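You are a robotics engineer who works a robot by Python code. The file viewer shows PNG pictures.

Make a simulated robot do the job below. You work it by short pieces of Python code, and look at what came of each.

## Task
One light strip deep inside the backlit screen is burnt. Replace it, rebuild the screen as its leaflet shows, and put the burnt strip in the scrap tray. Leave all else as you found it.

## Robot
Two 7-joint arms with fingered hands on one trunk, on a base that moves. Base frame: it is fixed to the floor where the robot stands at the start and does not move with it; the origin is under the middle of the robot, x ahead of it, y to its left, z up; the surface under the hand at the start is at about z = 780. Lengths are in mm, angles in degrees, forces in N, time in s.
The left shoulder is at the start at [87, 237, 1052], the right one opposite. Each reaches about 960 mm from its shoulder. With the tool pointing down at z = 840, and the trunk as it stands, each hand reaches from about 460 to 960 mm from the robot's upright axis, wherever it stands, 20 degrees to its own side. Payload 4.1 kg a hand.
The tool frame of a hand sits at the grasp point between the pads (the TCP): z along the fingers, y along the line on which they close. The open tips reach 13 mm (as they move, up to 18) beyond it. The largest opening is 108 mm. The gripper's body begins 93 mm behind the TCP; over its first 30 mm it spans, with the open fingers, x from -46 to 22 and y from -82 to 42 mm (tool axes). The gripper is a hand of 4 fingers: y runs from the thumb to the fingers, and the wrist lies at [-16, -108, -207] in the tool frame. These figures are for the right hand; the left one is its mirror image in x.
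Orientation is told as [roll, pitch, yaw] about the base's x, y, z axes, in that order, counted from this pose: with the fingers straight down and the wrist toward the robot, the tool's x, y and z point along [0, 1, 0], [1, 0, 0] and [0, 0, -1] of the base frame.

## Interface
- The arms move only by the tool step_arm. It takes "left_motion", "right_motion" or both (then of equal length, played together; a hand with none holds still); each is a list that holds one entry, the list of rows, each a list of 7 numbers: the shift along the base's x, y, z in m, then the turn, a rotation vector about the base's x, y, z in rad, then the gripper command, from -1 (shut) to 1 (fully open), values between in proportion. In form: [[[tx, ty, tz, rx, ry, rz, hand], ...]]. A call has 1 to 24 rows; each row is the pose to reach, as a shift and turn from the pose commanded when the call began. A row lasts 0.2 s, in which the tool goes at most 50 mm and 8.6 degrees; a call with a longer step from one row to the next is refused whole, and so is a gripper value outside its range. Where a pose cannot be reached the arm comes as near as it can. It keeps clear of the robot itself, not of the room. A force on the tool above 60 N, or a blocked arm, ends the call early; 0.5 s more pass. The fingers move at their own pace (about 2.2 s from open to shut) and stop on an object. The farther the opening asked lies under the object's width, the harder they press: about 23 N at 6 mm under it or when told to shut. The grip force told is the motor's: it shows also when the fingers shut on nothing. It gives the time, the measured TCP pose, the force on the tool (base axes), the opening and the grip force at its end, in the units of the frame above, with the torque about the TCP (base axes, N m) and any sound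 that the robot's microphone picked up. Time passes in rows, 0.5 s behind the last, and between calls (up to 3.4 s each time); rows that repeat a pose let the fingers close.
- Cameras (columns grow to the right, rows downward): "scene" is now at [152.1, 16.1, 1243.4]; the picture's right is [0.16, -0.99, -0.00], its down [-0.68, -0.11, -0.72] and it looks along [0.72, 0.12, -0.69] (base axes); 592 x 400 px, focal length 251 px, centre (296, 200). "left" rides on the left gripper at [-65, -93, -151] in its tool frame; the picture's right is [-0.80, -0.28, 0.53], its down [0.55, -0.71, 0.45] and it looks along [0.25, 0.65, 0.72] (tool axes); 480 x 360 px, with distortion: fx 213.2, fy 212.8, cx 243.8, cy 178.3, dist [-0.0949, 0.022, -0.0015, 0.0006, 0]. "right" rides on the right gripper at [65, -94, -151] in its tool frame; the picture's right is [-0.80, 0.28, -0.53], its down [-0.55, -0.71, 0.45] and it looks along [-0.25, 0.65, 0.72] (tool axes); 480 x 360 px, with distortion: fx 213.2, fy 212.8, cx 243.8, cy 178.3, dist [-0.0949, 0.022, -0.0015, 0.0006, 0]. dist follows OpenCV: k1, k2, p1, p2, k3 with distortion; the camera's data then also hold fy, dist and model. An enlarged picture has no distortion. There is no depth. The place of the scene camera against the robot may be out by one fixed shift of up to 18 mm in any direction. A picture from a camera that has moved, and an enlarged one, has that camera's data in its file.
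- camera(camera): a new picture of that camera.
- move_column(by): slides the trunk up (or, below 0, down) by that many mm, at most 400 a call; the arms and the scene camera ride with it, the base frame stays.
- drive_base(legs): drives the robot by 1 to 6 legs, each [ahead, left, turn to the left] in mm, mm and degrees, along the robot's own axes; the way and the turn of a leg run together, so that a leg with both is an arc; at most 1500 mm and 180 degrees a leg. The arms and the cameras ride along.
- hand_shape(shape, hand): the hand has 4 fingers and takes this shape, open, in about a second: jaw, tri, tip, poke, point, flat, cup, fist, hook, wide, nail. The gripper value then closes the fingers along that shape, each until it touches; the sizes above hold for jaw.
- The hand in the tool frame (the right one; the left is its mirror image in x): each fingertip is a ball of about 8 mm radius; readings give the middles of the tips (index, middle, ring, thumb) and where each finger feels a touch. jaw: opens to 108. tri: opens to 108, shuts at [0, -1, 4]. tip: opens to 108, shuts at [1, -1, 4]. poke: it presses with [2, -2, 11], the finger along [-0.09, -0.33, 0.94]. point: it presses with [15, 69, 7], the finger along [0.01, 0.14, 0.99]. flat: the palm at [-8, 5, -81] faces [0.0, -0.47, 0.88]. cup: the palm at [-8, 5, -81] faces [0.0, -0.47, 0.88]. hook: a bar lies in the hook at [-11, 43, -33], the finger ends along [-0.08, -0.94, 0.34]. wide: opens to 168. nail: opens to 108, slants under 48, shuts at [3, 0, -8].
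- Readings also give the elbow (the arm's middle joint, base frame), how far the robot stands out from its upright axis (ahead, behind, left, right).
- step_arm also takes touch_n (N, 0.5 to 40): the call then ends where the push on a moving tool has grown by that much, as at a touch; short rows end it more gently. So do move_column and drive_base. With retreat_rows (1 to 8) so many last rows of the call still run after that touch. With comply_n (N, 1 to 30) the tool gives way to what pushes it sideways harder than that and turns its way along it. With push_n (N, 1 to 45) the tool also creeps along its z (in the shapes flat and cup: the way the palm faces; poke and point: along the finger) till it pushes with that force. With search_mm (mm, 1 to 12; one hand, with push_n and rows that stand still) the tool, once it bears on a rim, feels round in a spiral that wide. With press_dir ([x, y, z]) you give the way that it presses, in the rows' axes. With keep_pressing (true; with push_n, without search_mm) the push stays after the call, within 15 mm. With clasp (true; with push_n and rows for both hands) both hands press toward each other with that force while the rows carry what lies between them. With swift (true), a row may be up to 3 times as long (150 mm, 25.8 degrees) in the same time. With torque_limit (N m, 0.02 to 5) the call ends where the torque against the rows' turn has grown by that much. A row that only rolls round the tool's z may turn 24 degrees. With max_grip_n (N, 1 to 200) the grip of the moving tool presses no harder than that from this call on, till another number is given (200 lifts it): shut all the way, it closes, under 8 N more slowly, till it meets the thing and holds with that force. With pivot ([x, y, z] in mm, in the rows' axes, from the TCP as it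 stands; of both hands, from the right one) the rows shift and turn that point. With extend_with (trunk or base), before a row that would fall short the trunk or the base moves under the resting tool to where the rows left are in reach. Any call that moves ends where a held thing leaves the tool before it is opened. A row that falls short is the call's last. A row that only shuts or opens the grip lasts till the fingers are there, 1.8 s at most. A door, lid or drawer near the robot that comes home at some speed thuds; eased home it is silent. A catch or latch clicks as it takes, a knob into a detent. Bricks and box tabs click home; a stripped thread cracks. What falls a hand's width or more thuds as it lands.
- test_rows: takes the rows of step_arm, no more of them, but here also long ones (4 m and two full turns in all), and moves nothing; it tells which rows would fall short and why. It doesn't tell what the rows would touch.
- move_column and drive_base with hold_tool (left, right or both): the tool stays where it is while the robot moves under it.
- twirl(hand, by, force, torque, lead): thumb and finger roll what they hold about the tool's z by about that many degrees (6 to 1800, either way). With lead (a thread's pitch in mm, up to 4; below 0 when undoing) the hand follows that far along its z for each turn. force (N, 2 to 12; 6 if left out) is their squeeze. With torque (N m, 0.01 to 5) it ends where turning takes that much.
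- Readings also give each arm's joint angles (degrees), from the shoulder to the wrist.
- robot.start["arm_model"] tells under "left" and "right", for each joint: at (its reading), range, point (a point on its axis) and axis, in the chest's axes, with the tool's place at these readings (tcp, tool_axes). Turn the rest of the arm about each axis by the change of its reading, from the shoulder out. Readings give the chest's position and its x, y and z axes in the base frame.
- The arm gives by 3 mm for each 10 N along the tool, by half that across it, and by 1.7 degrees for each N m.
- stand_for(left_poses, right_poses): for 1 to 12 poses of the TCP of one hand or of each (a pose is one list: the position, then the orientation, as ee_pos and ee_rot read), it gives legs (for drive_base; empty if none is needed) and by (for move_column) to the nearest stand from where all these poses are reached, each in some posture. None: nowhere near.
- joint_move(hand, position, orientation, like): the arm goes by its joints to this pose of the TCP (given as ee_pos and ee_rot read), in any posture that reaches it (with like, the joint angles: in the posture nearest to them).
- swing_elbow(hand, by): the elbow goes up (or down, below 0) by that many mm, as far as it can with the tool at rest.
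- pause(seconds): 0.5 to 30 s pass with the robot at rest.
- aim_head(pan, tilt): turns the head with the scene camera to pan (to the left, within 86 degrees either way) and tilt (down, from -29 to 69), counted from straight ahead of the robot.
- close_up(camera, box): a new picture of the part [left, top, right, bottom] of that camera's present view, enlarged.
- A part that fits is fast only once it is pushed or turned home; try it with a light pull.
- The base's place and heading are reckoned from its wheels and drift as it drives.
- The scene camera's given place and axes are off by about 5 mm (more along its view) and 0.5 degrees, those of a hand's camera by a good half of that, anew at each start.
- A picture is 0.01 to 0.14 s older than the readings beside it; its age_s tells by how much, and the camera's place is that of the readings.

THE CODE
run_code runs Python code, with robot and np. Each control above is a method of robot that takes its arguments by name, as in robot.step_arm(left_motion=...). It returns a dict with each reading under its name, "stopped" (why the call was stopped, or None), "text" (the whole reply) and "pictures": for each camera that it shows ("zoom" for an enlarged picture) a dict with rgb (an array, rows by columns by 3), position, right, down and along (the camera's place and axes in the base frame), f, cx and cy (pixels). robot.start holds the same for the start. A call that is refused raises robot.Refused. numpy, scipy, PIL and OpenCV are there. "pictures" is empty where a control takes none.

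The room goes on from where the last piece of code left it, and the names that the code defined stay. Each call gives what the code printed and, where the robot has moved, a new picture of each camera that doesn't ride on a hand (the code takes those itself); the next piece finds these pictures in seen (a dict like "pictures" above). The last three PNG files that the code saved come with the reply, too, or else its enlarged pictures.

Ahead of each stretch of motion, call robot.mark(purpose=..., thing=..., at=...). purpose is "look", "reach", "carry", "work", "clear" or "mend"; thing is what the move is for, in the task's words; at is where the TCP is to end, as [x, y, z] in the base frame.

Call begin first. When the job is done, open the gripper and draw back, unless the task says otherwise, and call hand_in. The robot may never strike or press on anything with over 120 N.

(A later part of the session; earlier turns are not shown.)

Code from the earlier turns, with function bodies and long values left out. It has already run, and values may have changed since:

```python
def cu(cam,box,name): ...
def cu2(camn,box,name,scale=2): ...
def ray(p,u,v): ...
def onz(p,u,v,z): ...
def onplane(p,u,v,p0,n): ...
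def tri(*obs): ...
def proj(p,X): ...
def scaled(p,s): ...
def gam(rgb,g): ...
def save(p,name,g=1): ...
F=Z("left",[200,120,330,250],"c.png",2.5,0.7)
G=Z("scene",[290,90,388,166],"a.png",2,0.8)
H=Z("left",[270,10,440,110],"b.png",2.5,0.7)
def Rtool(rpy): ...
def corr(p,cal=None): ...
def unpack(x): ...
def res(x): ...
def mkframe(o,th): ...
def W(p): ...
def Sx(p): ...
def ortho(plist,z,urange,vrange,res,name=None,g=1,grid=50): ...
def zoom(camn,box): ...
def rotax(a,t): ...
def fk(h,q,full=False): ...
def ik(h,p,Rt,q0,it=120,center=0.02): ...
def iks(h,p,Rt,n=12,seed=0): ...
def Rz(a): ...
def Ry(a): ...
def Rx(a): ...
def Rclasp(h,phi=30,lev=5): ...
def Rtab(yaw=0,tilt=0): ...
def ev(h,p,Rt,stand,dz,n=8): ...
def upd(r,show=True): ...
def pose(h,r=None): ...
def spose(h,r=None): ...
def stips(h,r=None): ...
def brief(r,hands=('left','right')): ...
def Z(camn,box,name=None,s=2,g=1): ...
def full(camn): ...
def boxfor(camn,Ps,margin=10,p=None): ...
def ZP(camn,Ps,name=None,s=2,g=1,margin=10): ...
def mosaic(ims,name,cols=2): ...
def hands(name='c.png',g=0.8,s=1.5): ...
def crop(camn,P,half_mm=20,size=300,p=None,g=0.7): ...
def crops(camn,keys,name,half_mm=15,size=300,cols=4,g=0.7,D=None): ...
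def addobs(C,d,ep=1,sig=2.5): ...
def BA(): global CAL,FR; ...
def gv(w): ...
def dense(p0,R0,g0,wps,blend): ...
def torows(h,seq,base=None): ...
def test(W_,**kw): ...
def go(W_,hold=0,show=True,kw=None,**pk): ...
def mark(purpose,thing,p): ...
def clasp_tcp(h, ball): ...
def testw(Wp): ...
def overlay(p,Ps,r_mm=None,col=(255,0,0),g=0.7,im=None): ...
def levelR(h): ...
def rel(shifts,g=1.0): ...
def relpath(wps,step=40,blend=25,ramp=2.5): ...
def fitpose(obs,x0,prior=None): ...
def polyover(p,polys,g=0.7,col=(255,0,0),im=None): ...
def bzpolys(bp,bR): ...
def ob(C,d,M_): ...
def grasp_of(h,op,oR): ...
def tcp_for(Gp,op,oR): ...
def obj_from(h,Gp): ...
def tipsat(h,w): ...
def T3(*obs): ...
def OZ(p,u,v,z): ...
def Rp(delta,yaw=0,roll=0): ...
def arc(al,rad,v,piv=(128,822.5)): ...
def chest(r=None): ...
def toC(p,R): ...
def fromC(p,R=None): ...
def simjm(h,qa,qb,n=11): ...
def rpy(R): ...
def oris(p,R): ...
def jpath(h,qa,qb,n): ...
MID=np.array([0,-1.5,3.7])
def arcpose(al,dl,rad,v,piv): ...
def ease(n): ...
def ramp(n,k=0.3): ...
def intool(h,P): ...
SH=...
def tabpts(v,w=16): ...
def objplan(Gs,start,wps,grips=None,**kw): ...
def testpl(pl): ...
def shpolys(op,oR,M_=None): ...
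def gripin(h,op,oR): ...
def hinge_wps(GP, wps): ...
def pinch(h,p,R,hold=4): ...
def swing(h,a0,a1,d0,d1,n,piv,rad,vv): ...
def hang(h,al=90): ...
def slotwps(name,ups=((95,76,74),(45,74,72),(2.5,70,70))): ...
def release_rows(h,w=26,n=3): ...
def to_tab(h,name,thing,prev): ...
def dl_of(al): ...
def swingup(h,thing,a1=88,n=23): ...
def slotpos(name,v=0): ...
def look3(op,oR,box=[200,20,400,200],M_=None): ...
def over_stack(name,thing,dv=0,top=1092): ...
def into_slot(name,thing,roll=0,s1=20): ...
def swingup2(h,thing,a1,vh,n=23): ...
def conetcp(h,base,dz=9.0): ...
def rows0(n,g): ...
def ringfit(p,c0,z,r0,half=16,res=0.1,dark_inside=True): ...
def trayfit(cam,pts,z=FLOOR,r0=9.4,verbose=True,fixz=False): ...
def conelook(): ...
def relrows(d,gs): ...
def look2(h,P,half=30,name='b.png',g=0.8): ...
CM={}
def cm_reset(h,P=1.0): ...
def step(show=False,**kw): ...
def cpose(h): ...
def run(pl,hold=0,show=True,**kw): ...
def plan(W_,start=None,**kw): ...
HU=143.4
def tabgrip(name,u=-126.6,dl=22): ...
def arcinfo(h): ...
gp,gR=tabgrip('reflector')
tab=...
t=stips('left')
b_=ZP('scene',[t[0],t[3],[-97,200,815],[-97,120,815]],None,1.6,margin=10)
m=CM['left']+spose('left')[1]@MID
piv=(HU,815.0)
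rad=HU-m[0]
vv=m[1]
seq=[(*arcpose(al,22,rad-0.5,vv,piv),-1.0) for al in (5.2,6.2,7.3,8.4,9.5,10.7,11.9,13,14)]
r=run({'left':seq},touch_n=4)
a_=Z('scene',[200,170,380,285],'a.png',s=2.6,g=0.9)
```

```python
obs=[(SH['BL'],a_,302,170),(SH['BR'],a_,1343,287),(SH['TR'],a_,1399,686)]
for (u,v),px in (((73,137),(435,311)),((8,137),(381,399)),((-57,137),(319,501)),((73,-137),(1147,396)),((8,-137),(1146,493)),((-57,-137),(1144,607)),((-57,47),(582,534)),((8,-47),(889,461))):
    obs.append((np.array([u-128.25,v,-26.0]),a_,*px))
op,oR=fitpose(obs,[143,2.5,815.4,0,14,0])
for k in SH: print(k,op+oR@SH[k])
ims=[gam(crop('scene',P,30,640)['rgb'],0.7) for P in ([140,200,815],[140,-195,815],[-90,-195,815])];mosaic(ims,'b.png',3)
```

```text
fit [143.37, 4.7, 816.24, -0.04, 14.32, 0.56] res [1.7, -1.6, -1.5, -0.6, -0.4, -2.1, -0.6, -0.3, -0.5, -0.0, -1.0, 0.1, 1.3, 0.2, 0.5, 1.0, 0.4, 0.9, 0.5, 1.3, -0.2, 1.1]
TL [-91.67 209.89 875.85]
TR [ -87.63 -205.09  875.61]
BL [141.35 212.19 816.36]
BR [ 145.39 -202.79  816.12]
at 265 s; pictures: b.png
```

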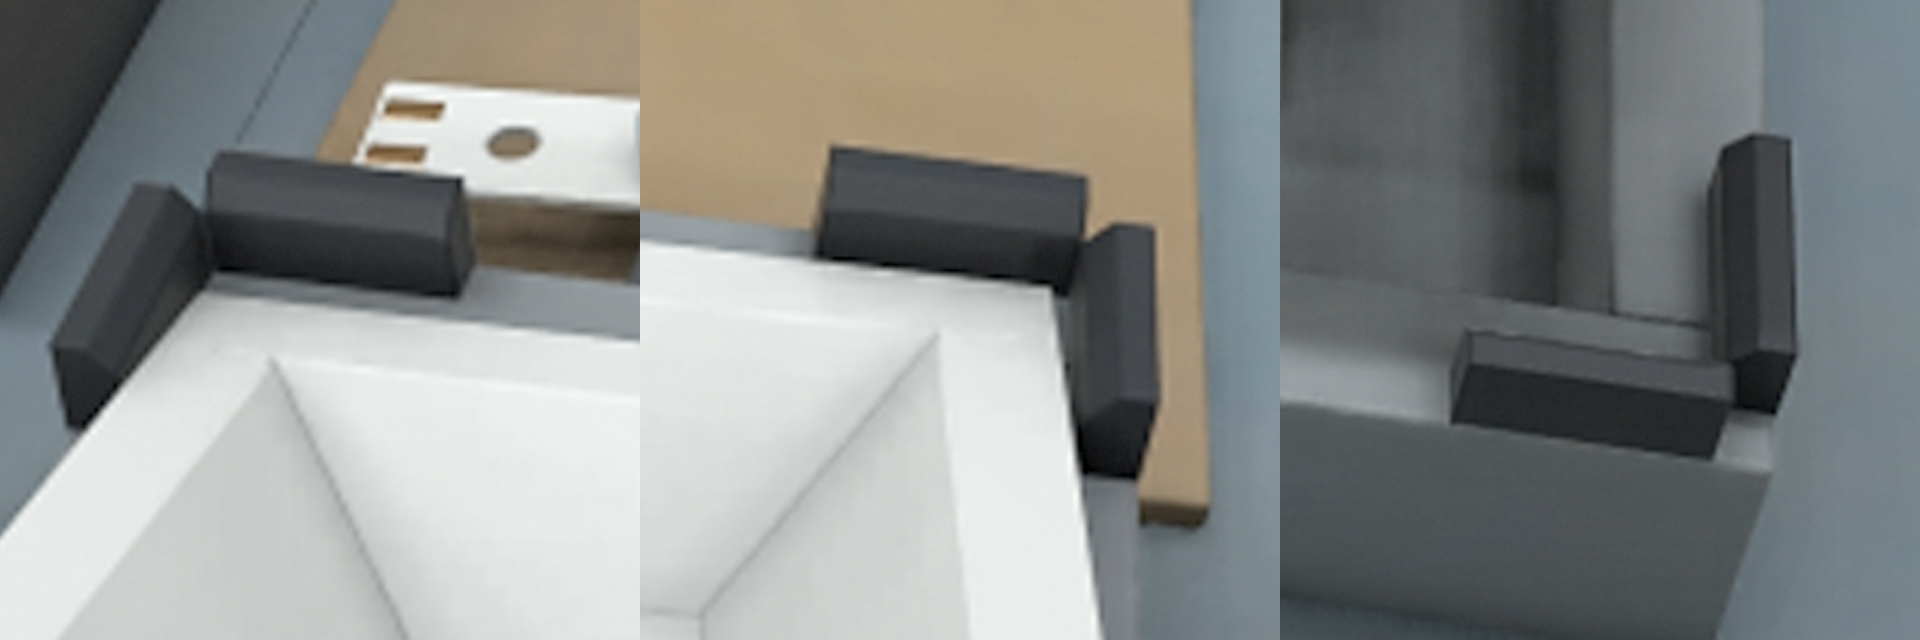

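```python
piv=(HU,815.4);rad=251.5;vv=161.6;A1=76
def dl2(al): return float(np.interp(al,[14,24,76],[22,26,74]))
n=20
seq=[(*arcpose(14+(A1-14)*s,dl2(14+(A1-14)*s),rad,vv,piv),-1.0) for s in ramp(n,0.22)]
p1,R1=arcpose(A1,78,268,-150,piv)
plr=plan({'right':[(np.array([30,-350,1085.]),Rp(82),gv(50)),(p1+[0,-40,14],R1,gv(36)),(p1,R1,gv(34))]},step=28,blend=[70,25],ramp=3)['right'];print(len(plr))
m=max(n,len(plr)+1)
pl={'left':seq+[seq[-1]]*(m-n),'right':[(*cpose('right'),1.0)]*(m-len(plr))+plr}
ok=testpl(pl)
mark("work","reflector",seq[-1][0])
if ok:
    r=run(pl,hold=1);print(r['left_fingertips'])
    op,oR=np.array([HU,3.5,815.4]),Ry(A1)
    b,l,rr=look3(op,oR,box=[180,40,400,230])
```

```text
19
20 rows: every row is in reach
t 270.7 stopped: None
  left S [  81.99  161.7  1063.1 ] F [-0.56 -0.45  0.9 ] T [0.03, -0.05, -0.07] open 0.0 grip 22.5 q [45, 52, -30, 117, 32, -83, 52]
  right S [  80.98 -149.9  1081.2 ] F [ 0.25 -0.19  0.1 ] T [0.04, -0.0, 0.03] open 33.8 grip 0.1 q [66, 29, -47, 108, 27, -100, 68]
   left_touch [[-8.2, 0.0, 3.4], [10.8, 0.6, 3.9], None, [-0.5, -0.7, 1.3]]
   left joints allow a turn about the tool's z of [220.0, -50.0]
   right joints allow a turn about the tool's z of [100.0, -230.0]
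   err left [-0.99  0.1  -0.3 ] cmd err [-0.82  0.08 -0.25] [-0.19, -0.4, -0.11]
   err right [1.72 0.1  1.83] cmd err [1.29 0.07 1.38] [0.1, 0.2, -0.34]
[[-9.6, 4.8, 3.6], [11.1, 4.3, 3.3], [27.1, -5.0, -71.3], [-1.9, -7.5, 2.0]]
at 271 s; pictures: scene, a.png, b.png
```

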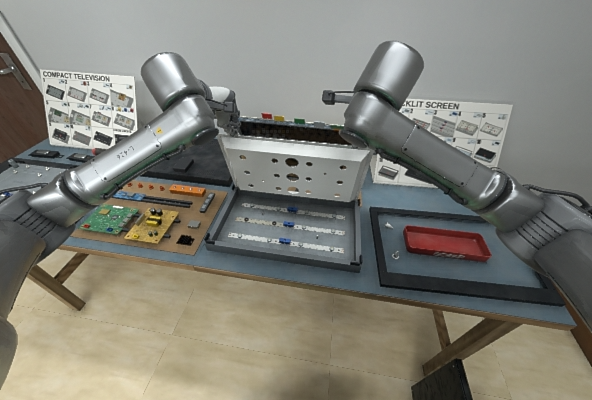

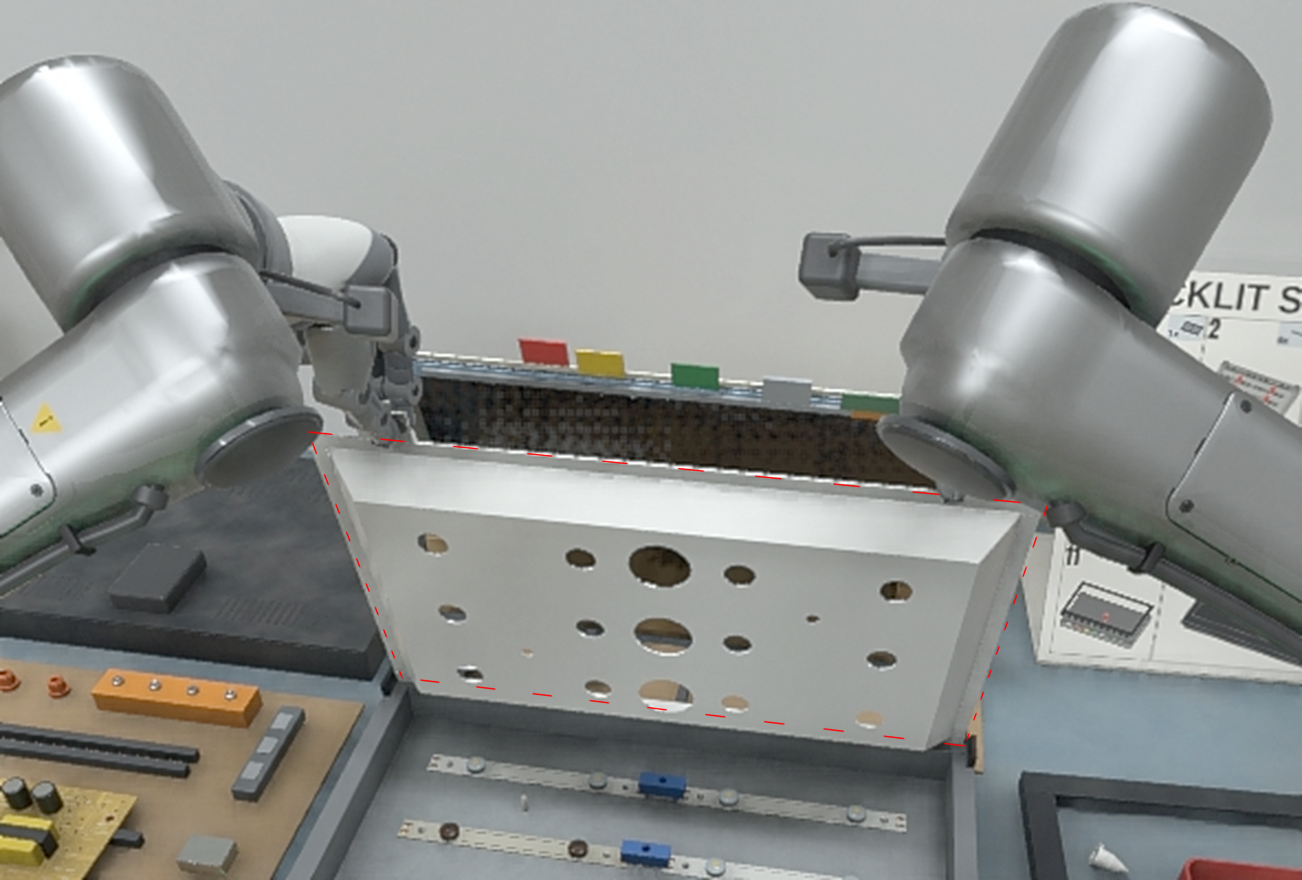

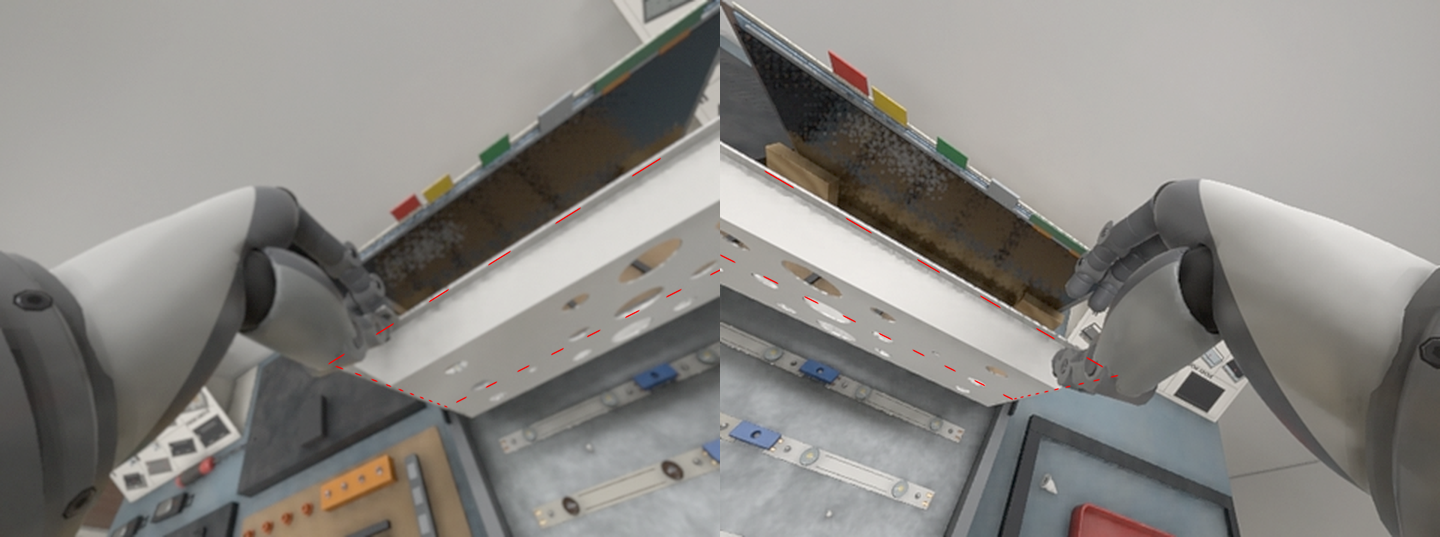

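```python
D={k:op+oR@SH[k] for k in SH};D['M']=op+oR@np.array([-240.5,-100,0]);D['M2']=op+oR@np.array([-240.5,-130,0])
Cs=crops('scene',['TL','TR','M','M2'],'a.png',half_mm=20,size=400,D=D)
Cr=crops('right',['M','M2'],'b.png',half_mm=20,size=400,cols=2,D=D)
sp=[zoom('scene',b) for b in ([215,195,295,250],[285,195,365,255])]
o=ortho(sp,787,(-70,115),(-190,195),0.25,'c.png',g=0.8)
```

```text
at 271 s; pictures: a.png, b.png, c.png
```

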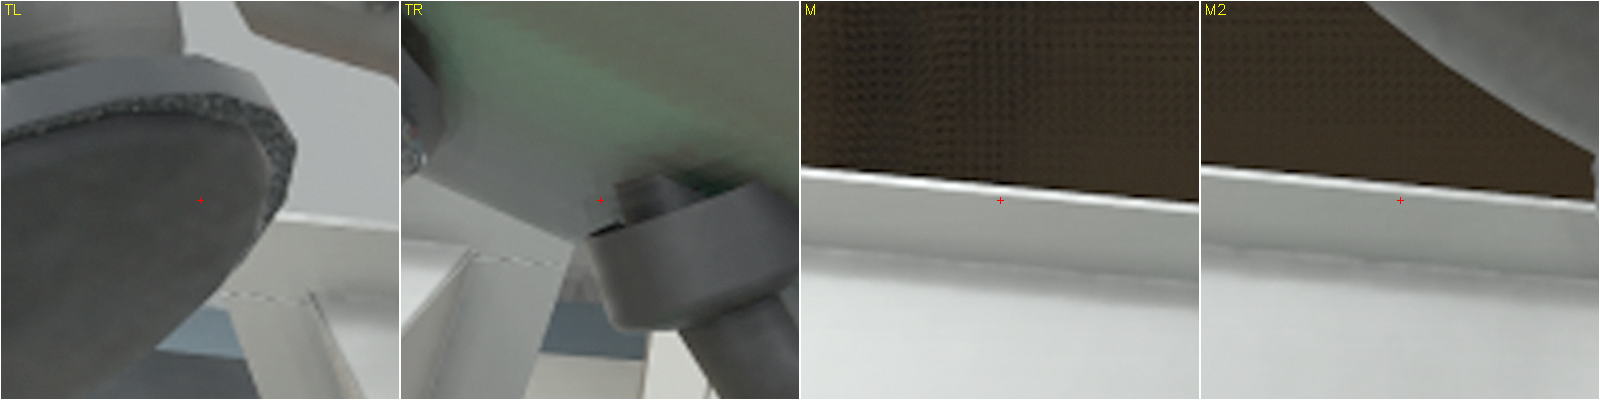

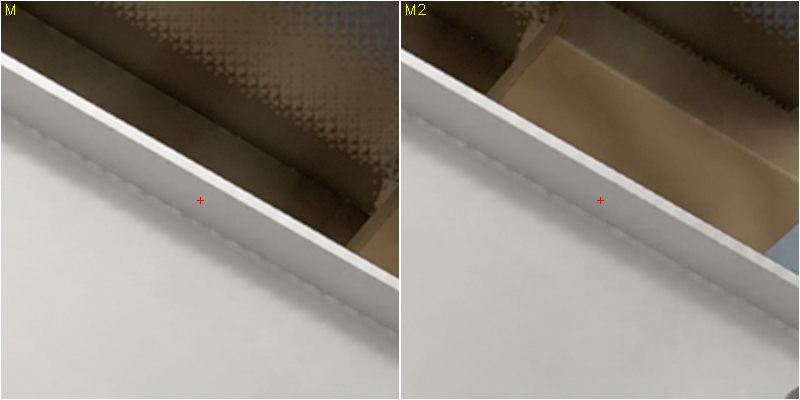

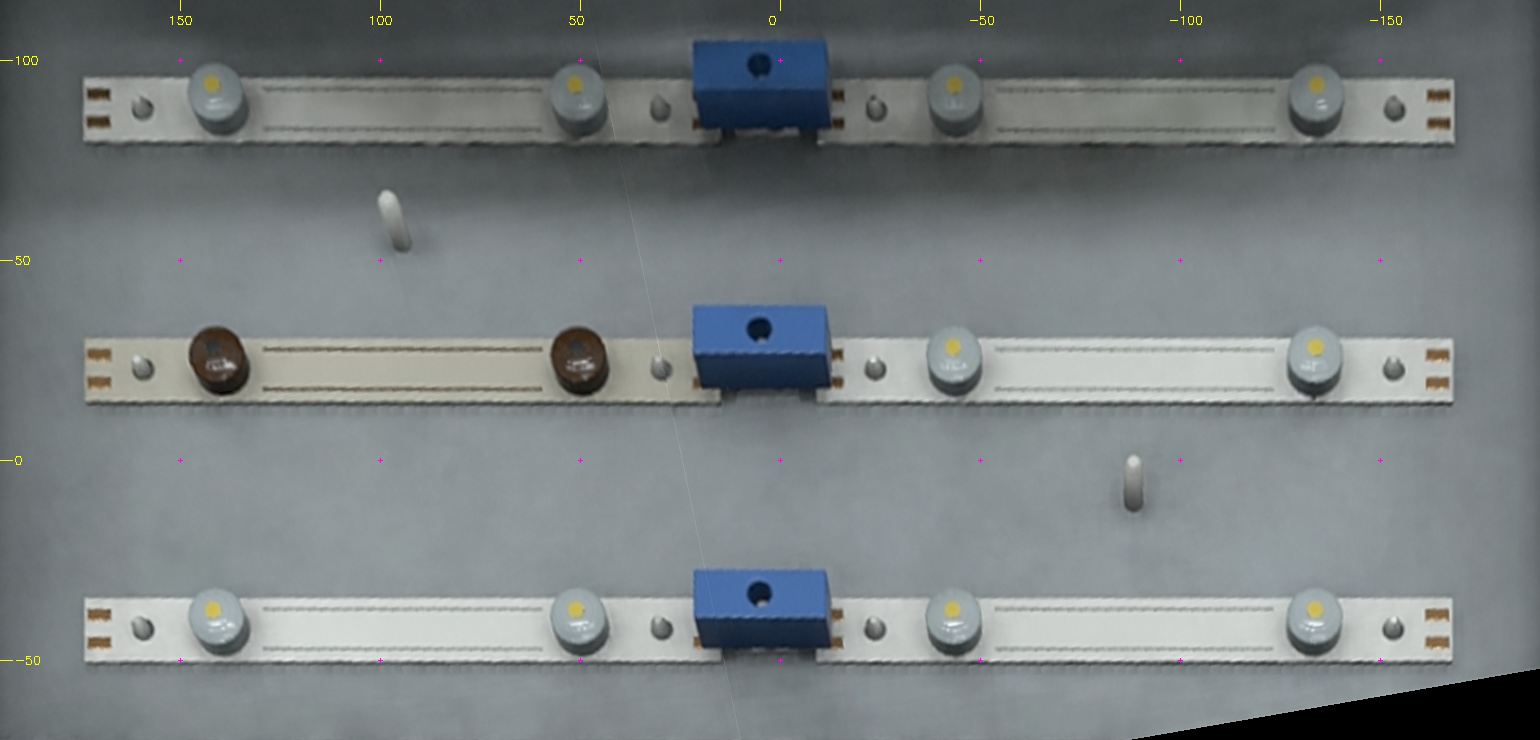

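```python
R1=Rp(78);mid=np.array([89.0,-150,1043.4]);g1=mid-R1@MID
mark("reach","reflector",g1)
r=go({'right':[(g1-R1[:,2]*14,R1,gv(26)),(g1,R1,gv(18))]},step=14,blend=8,ramp=2,hold=1)
t=stips('right');print(t[[0,1,3]],r.get('right_touch'))
ims=[gam(crop(c,mid,30,640)['rgb'],0.8) for c in ('right','scene')];mosaic(ims,'b.png',2)
```

```text
t 272.4 stopped: None
  right S [  88.04 -150.81 1046.6 ] F [ 0.79 -0.15  0.3 ] T [0.01, 0.04, 0.0] open 20.2 grip 0.0 q [63, 29, -49, 107, 24, -96, 67]
   left_touch [[-9.0, -0.4, 3.0], [11.1, 0.2, 4.1], None, [-0.7, -1.4, 0.9]]
   right joints allow a turn about the tool's z of [30.0, -230.0]
   err right [-1.66 -0.81 -0.73] cmd err [-0.73 -0.36 -0.32] [0.1, -0.2, 0.26]
[[ 106.41 -142.13 1046.19]
 [ 105.67 -160.93 1046.19]
 [  71.75 -151.18 1040.11]] None
at 272 s; pictures: scene, b.png
```

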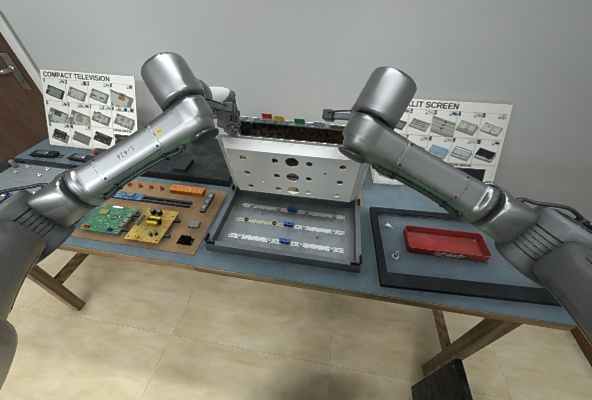

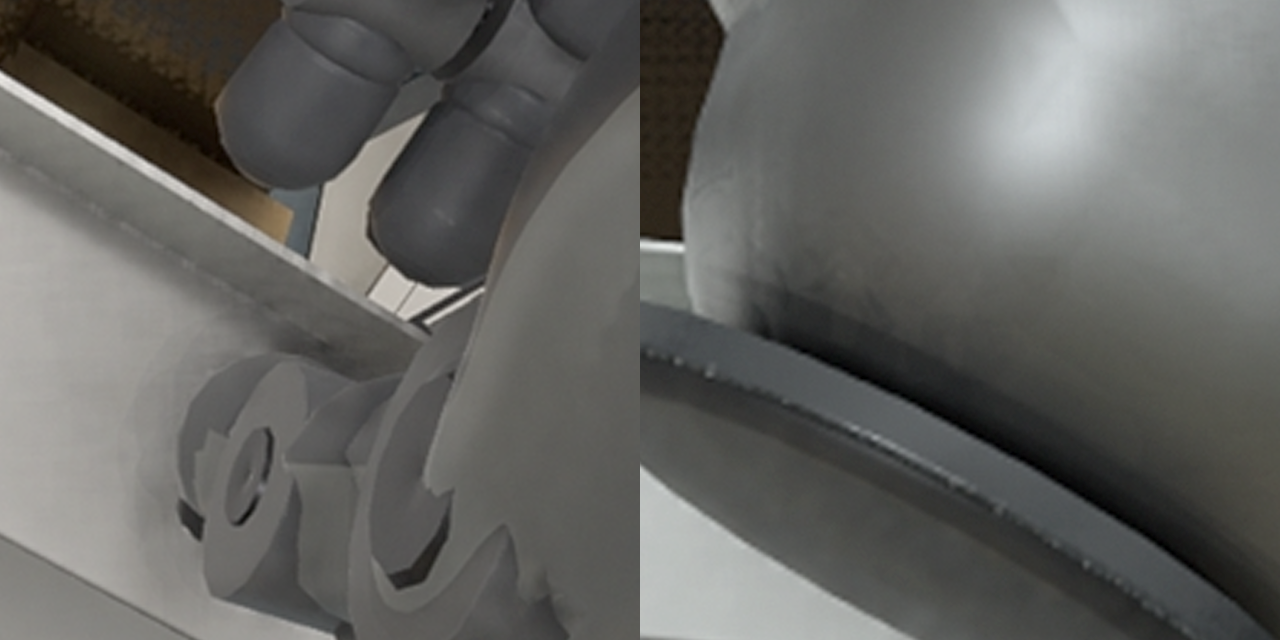

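```python
r=run({'right':[(g1,R1,-1.0)]},hold=2,max_grip_n=14)
t=stips('right');print(t[[0,1,3]],r.get('right_touch'),r['right_fingertips'],r['left_force'])
ims=[gam(crop(c,mid,30,640)['rgb'],0.8) for c in ('right','scene')];mosaic(ims,'b.png',2)
```

```text
t 273.5 stopped: None
  right S [  89.36 -149.98 1047.7 ] F [0.03 0.1  0.6 ] T [-0.03, -0.0, 0.03] open 0.1 grip 9.9 q [63, 29, -49, 106, 24, -96, 67]
   left_mean force [0.09, -0.32, -0.03]
   left_touch [[-9.1, -0.9, 3.2], [10.6, -0.5, 3.5], None, [-1.0, -1.9, 2.2]]
   right_mean force [0.48, 0.08, 0.69]
   right_touch [[9.4, -0.8, 5.3], [-9.3, -1.5, 5.4], None, [1.5, -2.0, 4.9]]
   right joints allow a turn about the tool's z of [30.0, -230.0]
   err right [-0.34  0.02  0.37] cmd err [-0.11  0.01  0.12] [0.1, -0.2, 0.26]
[[  96.98 -139.74 1043.95]
 [  96.54 -158.14 1043.5 ]
 [  80.99 -149.31 1042.41]] [[9.4, -0.8, 5.3], [-9.3, -1.5, 5.4], None, [1.5, -2.0, 4.9]] [[10.2, 6.7, 5.3], [-8.2, 6.1, 5.6], [-27.1, -7.9, -60.2], [0.7, -9.3, 3.4]] [0.0, -1.3, -0.1]
at 273 s; pictures: scene, b.png
```

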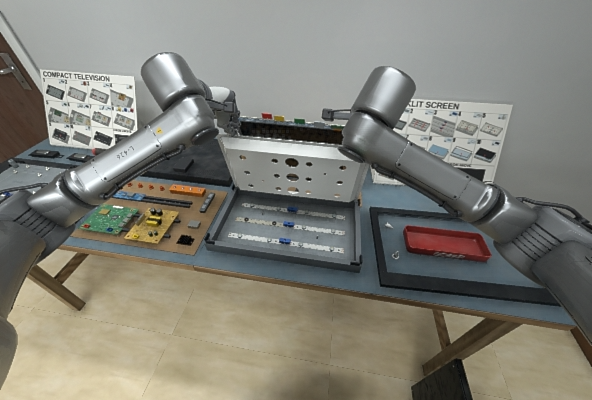

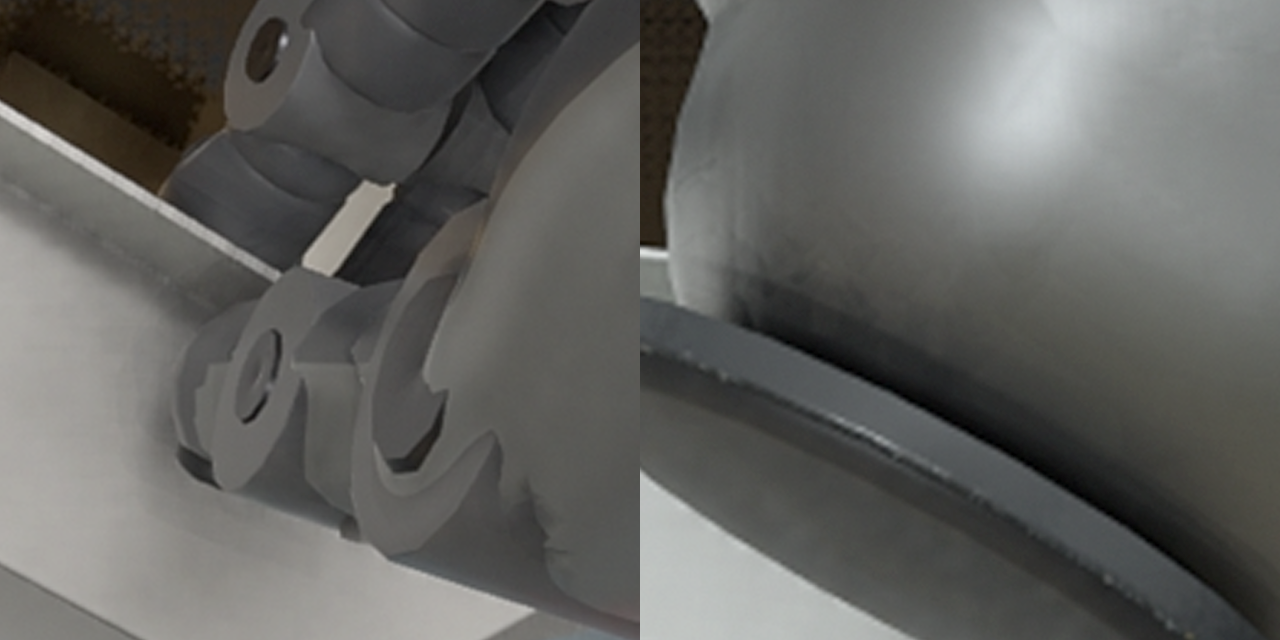

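```python
S0={h:cpose(h) for h in('left','right')}
def both(wps,S=None,**kw):
    S=S or S0
    return plan({h:[(S[h][0]+np.array(w,float),S[h][1],-1.0) for w in wps] for h in S},**kw)
mark("carry","reflector",S0['left'][0]+[0,0,45])
r=run(both([(2,0,20),(14,0,45)],step=10,blend=10,ramp=3),hold=2)
for h in S0: print(r[h+'_fingertips'],r.get(h+'_touch'))
m=spose('left')[0]+spose('left')[1]@MID
oR=Ry(82);op=m-oR@np.array([-251.5,158,0])
b,l,rr=look3(op,oR,box=[180,40,400,230])
```

```text
t 276.0 stopped: None
  left S [  97.8   162.18 1108.3 ] F [-1.47  1.63 -0.5 ] T [0.01, -0.03, -0.05] open 0.2 grip 23.1 q [51, 52, -29, 114, 36, -86, 50]
  right S [ 101.44 -149.67 1091.7 ] F [-0.14 -2.06 -0.7 ] T [-0.03, -0.01, -0.01] open 0.1 grip 14.3 q [68, 29, -47, 104, 28, -98, 65]
   left_mean force [-0.6, 1.78, -0.01]
   left_touch [[-9.1, -1.5, 2.8], [12.0, -0.3, 4.0], None, [-1.1, -2.1, 1.8]]
   right_mean force [0.81, -1.68, -0.1]
   right_touch [[9.7, -0.1, 3.5], [-10.4, -0.2, 3.9], None, [1.1, -1.3, 3.9]]
   left joints allow a turn about the tool's z of [220.0, -110.0]
   right joints allow a turn about the tool's z of [110.0, -160.0]
   err left [1.64 0.49 0.15] cmd err [0.41 0.12 0.04] [0.1, -0.0, 0.03]
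   err right [-2.15  0.33 -0.75] cmd err [-0.29  0.04 -0.1 ] [-0.29, -0.0, -0.16]
[[-9.3, 4.3, 2.7], [11.3, 3.5, 4.6], [27.1, -5.0, -71.3], [-1.0, -7.5, 1.0]] [[-9.1, -1.5, 2.8], [12.0, -0.3, 4.0], None, [-1.1, -2.1, 1.8]]
[[10.5, 5.3, 4.7], [-10.0, 5.4, 3.3], [-27.0, -4.7, -71.2], [0.6, -6.9, 2.7]] [[9.7, -0.1, 3.5], [-10.4, -0.2, 3.9], None, [1.1, -1.3, 3.9]]
at 276 s; pictures: scene, a.png, b.png
```

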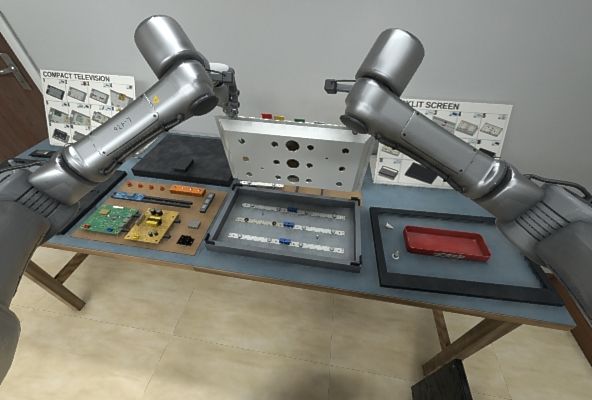

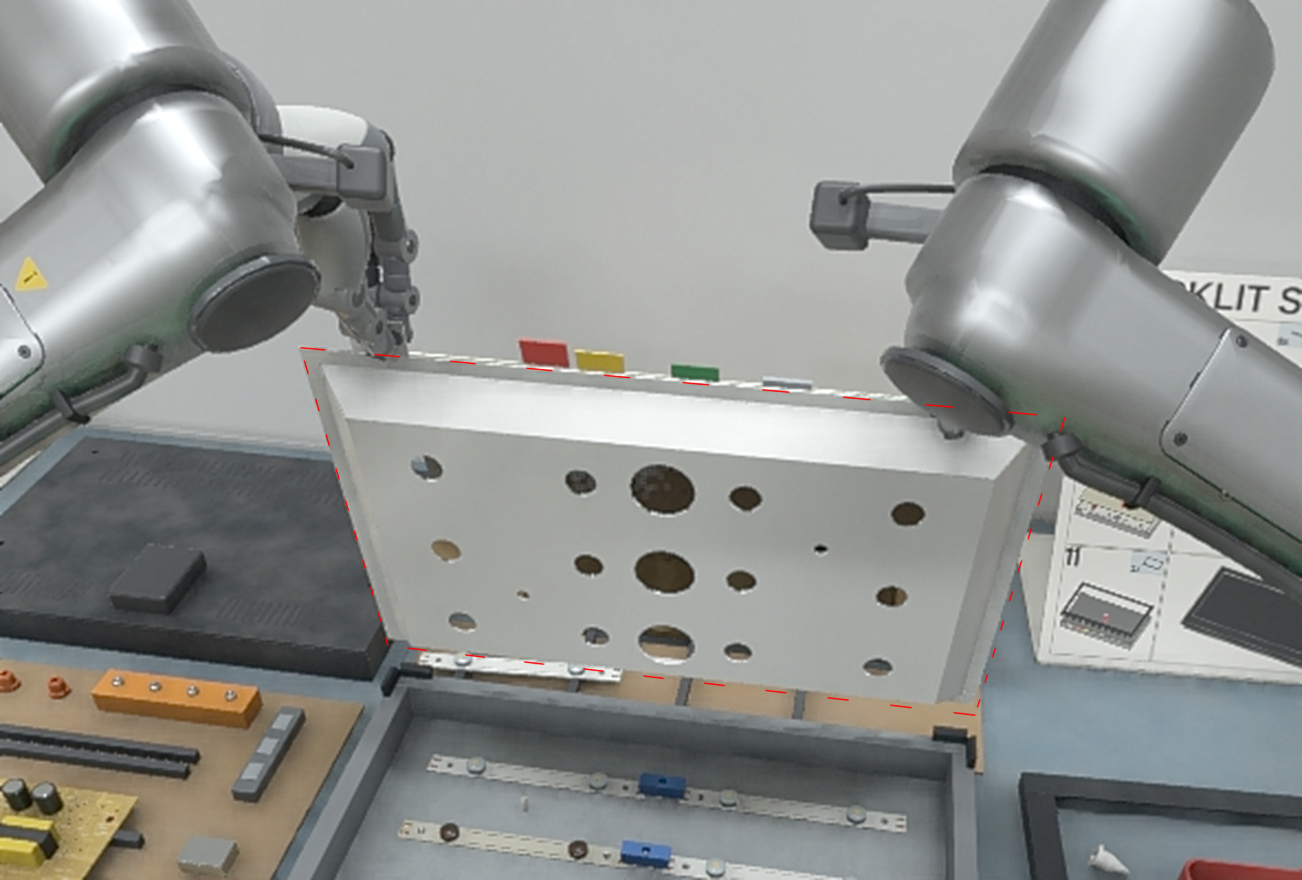

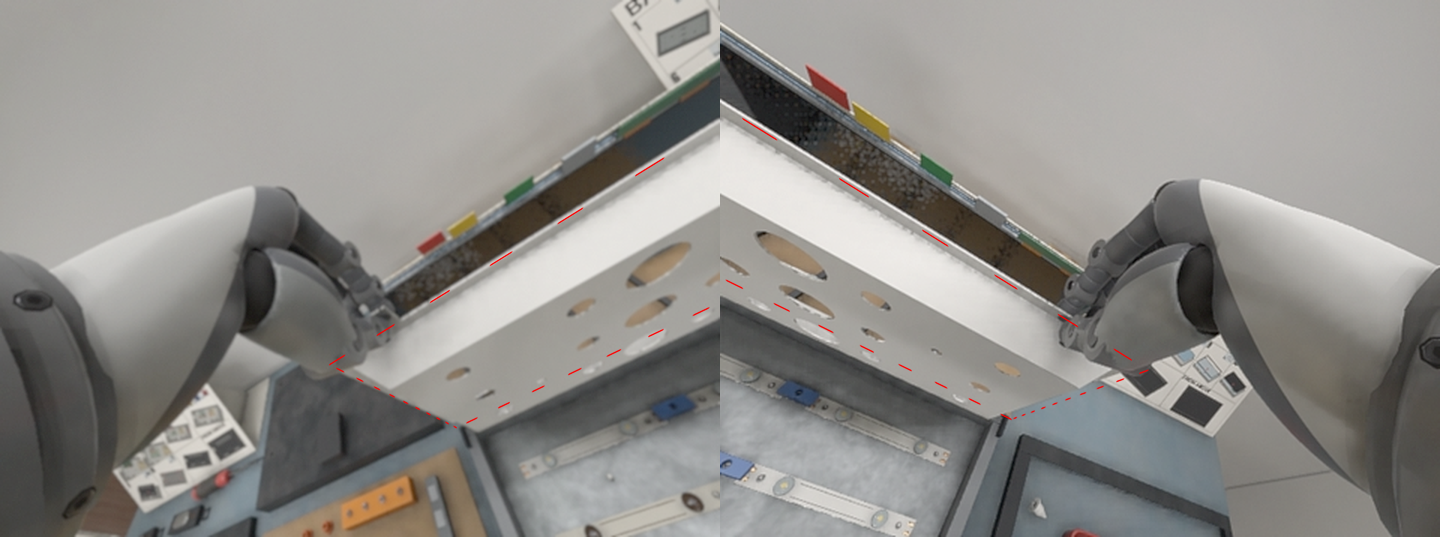

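```python
def RH(u,v): return np.array([u-128.25,v,-27.0])
obs=[(SH['TL'],b,304,349)]
for (u,v),px in (((-57,137),(427,467)),((8,137),(446,550)),((73,137),(462,621)),((-57,-137),(908,513)),((8,-137),(891,596)),((73,-137),(877,667)),((8,0),(664,572)),((-57,0),(663,489))):
    obs.append((RH(u,v),b,*px))
op,oR=fitpose(obs,[150,3,860,0,76,0])
for k in SH: print(k,op+oR@SH[k])
print(np.degrees(np.arcsin(-oR[2,0])),[gripin(h,op,oR) for h in S0])
```

```text
fit [145.32, 6.15, 854.13, -0.47, 80.67, 0.65] res [-2.0, -2.6, 1.4, 0.6, 1.1, 0.4, 1.2, 1.2, -1.2, 0.0, -0.4, -0.4, -0.4, -0.3, 0.8, 0.6, -0.1, 0.9]
TL [ 103.68  212.91 1091.65]
TR [ 109.   -202.06 1091.26]
BL [142.66 213.63 854.33]
BR [ 147.98 -201.34  853.94]
80.67005160994182 [array([-254.18,  156.86,   -4.77]), array([-238.24, -155.02,   -8.04])]
at 276 s; pictures: none, as the robot has not moved
```

```python
import os,glob
print(os.getcwd(),len(os.listdir('.')),sorted(os.listdir('.'))[:30])
cands=[]
def scan(name,o,d=0):
    if isinstance(o,dict):
        if 'rgb' in o and 'position' in o: cands.append((name,o))
        elif d<2:
            for k,v in o.items(): scan(f'{name}[{k!r}]',v,d+1)
    elif isinstance(o,(list,tuple)) and d<2 and len(o)<40:
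        for k,v in enumerate(o): scan(f'{name}[{k}]',v,d+1)
for k,v in list(globals().items()):
    if not k.startswith('_') and k not in('LOG','cands'): scan(k,v)
out=[]
for n_,p in cands:
    q=p
    try:
        for P in ([330,-190,855],[330,190,855]):
            uv=proj(q,W(np.array([P])))[0];h_,w_=p['rgb'].shape[:2];d=(W(np.array(P))-p['position'])@p['along']
            if 0<uv[0]<w_ and 0<uv[1]<h_ and d>0: out.append((n_,p.get('cam'),round(p['f']/d,2),P[1],Sx(np.array(p['position'])).round(0).tolist()))
    except Exception as e: pass
for o in out: print(o)
```

```text
/workdir/runs/start0 13 ['.link', '.mark', '.new', '.shown', 'a.png', 'b.png', 'c.png', 'd.png', 'l.png', 'now.json', 'pics', 'printed.txt', 'r.png']
("seen['scene']", None, np.float64(0.27), -190, [-474.0, -95.0, 1395.0])
("seen['scene']", None, np.float64(0.26), 190, [-474.0, -95.0, 1395.0])
('b', 'scene', np.float64(1.24), -190, [-474.0, -95.0, 1395.0])
('b', 'scene', np.float64(1.19), 190, [-474.0, -95.0, 1395.0])
('L0', None, np.float64(0.45), -190, [-62.0, 174.0, 1157.0])
('L0', None, np.float64(0.44), 190, [-62.0, 174.0, 1157.0])
('R0', None, np.float64(0.4), -190, [-217.0, -112.0, 1135.0])
('F', 'left', np.float64(2.92), 190, [-62.0, 174.0, 1157.0])
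('G', 'scene', np.float64(3.05), -190, [-469.0, 73.0, 1243.0])
('H', 'left', np.float64(2.83), -190, [-62.0, 174.0, 1157.0])
("S['pictures']['scene']", None, np.float64(0.29), -190, [-469.0, 73.0, 1243.0])
("S['pictures']['scene']", None, np.float64(0.3), 190, [-469.0, 73.0, 1243.0])
("S['pictures']['right']", None, np.float64(0.4), -190, [-217.0, -112.0, 1135.0])
("S['pictures']['left']", None, np.float64(0.45), -190, [-62.0, 174.0, 1157.0])
("S['pictures']['left']", None, np.float64(0.44), 190, [-62.0, 174.0, 1157.0])
('J', 'scene', np.float64(3.74), 190, [-469.0, 73.0, 1243.0])
('known[0][0]', 'scene', np.float64(3.74), 190, [-469.0, 73.0, 1243.0])
('known[1][0]', 'scene', np.float64(3.74), 190, [-469.0, 73.0, 1243.0])
('known[2][0]', 'scene', np.float64(3.74), 190, [-469.0, 73.0, 1243.0])
('known[5][0]', 'left', np.float64(2.92), 190, [-62.0, 174.0, 1157.0])
('known[6][0]', 'left', np.float64(2.92), 190, [-62.0, 174.0, 1157.0])
('tiles[2]', 'scene', np.float64(0.91), 190, [-469.0, 73.0, 1243.0])
('tiles[4]', 'scene', np.float64(0.87), -190, [-469.0, 73.0, 1243.0])
('N', 'scene', np.float64(8.1), 190, [-469.0, 73.0, 1243.0])
('O', 'right', np.float64(6.39), -190, [-217.0, -112.0, 1135.0])
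('P0', 'scene', np.float64(0.29), -190, [-469.0, 73.0, 1243.0])
('P0', 'scene', np.float64(0.3), 190, [-469.0, 73.0, 1243.0])
('l2', 'left', np.float64(0.5), -190, [-117.0, 125.0, 1158.0])
('l2', 'left', np.float64(0.41), 190, [-117.0, 125.0, 1158.0])
('r2', 'right', np.float64(0.4), -190, [-179.0, -194.0, 1134.0])
('l', 'left', np.float64(0.68), -190, [-35.0, 98.0, 1226.0])
('l', 'left', np.float64(0.56), 190, [-35.0, 98.0, 1226.0])
('rr', 'right', np.float64(0.56), -190, [-20.0, -84.0, 1221.0])
('rr', 'right', np.float64(0.69), 190, [-20.0, -84.0, 1221.0])
('obs[0][1]', 'scene', np.float64(1.24), -190, [-474.0, -95.0, 1395.0])
('obs[0][1]', 'scene', np.float64(1.19), 190, [-474.0, -95.0, 1395.0])
('obs[1][1]', 'scene', np.float64(1.24), -190, [-474.0, -95.0, 1395.0])
('obs[1][1]', 'scene', np.float64(1.19), 190, [-474.0, -95.0, 1395.0])
('obs[2][1]', 'scene', np.float64(1.24), -190, [-474.0, -95.0, 1395.0])
('obs[2][1]', 'scene', np.float64(1.19), 190, [-474.0, -95.0, 1395.0])
('obs[3][1]', 'scene', np.float64(1.24), -190, [-474.0, -95.0, 1395.0])
('obs[3][1]', 'scene', np.float64(1.19), 190, [-474.0, -95.0, 1395.0])
('obs[4][1]', 'scene', np.float64(1.24), -190, [-474.0, -95.0, 1395.0])
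('obs[4][1]', 'scene', np.float64(1.19), 190, [-474.0, -95.0, 1395.0])
('obs[5][1]', 'scene', np.float64(1.24), -190, [-474.0, -95.0, 1395.0])
('obs[5][1]', 'scene', np.float64(1.19), 190, [-474.0, -95.0, 1395.0])
('obs[6][1]', 'scene', np.float64(1.24), -190, [-474.0, -95.0, 1395.0])
('obs[6][1]', 'scene', np.float64(1.19), 190, [-474.0, -95.0, 1395.0])
('obs[7][1]', 'scene', np.float64(1.24), -190, [-474.0, -95.0, 1395.0])
('obs[7][1]', 'scene', np.float64(1.19), 190, [-474.0, -95.0, 1395.0])
('obs[8][1]', 'scene', np.float64(1.24), -190, [-474.0, -95.0, 1395.0])
('obs[8][1]', 'scene', np.float64(1.19), 190, [-474.0, -95.0, 1395.0])
at 276 s; pictures: none, as the robot has not moved
```

```python
o1=ortho([F],855,(230,440),(110,270),0.3,None,g=0.7,grid=20);o2=ortho([H],855,(230,440),(-270,-110),0.3,None,g=0.7,grid=20);o3=ortho([G],855,(230,440),(-270,-110),0.3,None,g=0.7,grid=20)
mosaic([o1,o2,o3],'a.png',3)
```

```text
at 276 s; pictures: a.png
```

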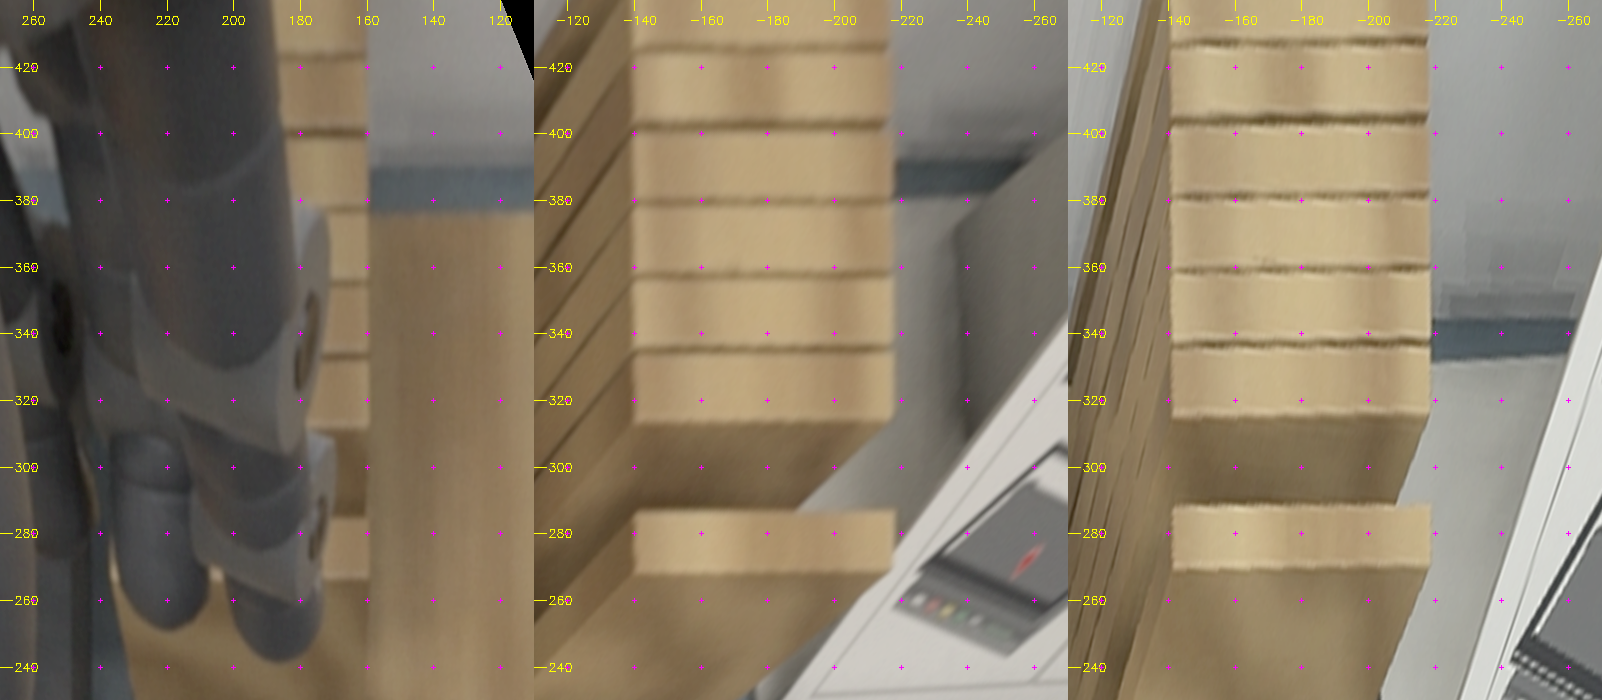

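```python
mL=CM['left']+spose('left')[1]@MID;print(mL)
S1={h:cpose(h) for h in S0}
def tomid(u,z,dv=-2.0): return np.array([u-mL[0],dv,z-mL[2]])
wps=[tomid(100,1260,-1),tomid(125,1335),tomid(228,1335),tomid(262,1230),tomid(283,1150),tomid(284,1122)]
pl=both(wps,S1,step=27,blend=45,ramp=4);ok=testpl(pl)
testw({h:[(S1[h][0]+w,S1[h][1],-1.0) for w in wps+[tomid(286,1102),tomid(236,1091)]] for h in S1})
```

```text
[  96.17  161.8  1104.21]
24 rows: every row is in reach
every row is in reach
left fingertips at the last pose, as now bent (base frame): [[803.0, 307.0, 1093.0], [796.0, 326.0, 1092.0], [764.0, 332.0, 1162.0], [790.0, 311.0, 1092.0]]
right fingertips at the last pose, as now bent (base frame): [[903.0, 32.0, 1077.0], [909.0, 13.0, 1077.0], [890.0, -10.0, 1148.0], [894.0, 20.0, 1076.0]]
at 276 s; pictures: scene
```

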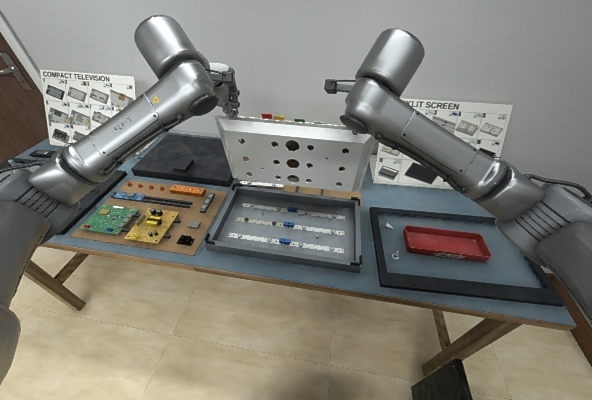

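```python
mark("carry","reflector",pl['left'][-1][0])
r=run(pl)
for h in S0: print(r[h+'_fingertips'],r.get(h+'_touch'))
m=spose('left')[0]+spose('left')[1]@MID
oR=Ry(81);op=m-oR@np.array([-251.5,157,0])
b,l,rr=look3(op,oR,box=[200,40,400,200])
```

```text
t 282.0 stopped: None
  left S [ 284.68  160.8  1127.2 ] F [-0.16 -0.16 -0.7 ] T [-0.04, 0.01, -0.06] open 0.0 grip 22.3 q [72, 38, -38, 66, 39, -66, 33]
  right S [ 291.58 -150.73 1110.3 ] F [ 0.68 -1.16  0.1 ] T [-0.04, 0.0, 0.04] open 0.1 grip 14.4 q [85, 17, -50, 48, 36, -67, 46]
   left_touch [[-8.6, -0.4, 2.6], [11.5, -2.0, 4.3], None, [-0.9, -1.8, 1.8]]
   right_touch [[8.9, -0.1, 4.1], [-9.8, -0.5, 3.8], None, [2.4, -1.6, 3.3]]
   left joints allow a turn about the tool's z of [50.0, -70.0]
   right joints allow a turn about the tool's z of [30.0, -40.0]
   err left [0.28 0.99 1.23] cmd err [0.16 0.55 0.68] [0.0, 0.2, -0.0]
   err right [0.44 1.22 0.17] cmd err [0.21 0.58 0.08] [-0.0, 0.1, 0.1]
[[-9.3, 4.3, 2.7], [11.3, 3.5, 4.6], [27.1, -5.0, -71.3], [-1.9, -8.3, 1.0]] [[-8.6, -0.4, 2.6], [11.5, -2.0, 4.3], None, [-0.9, -1.8, 1.8]]
[[8.4, 4.2, 2.8], [-9.3, 4.8, 4.1], [-27.0, -4.7, -71.2], [0.6, -6.9, 2.7]] [[8.9, -0.1, 4.1], [-9.8, -0.5, 3.8], None, [2.4, -1.6, 3.3]]
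at 282 s; pictures: scene, a.png, b.png
```

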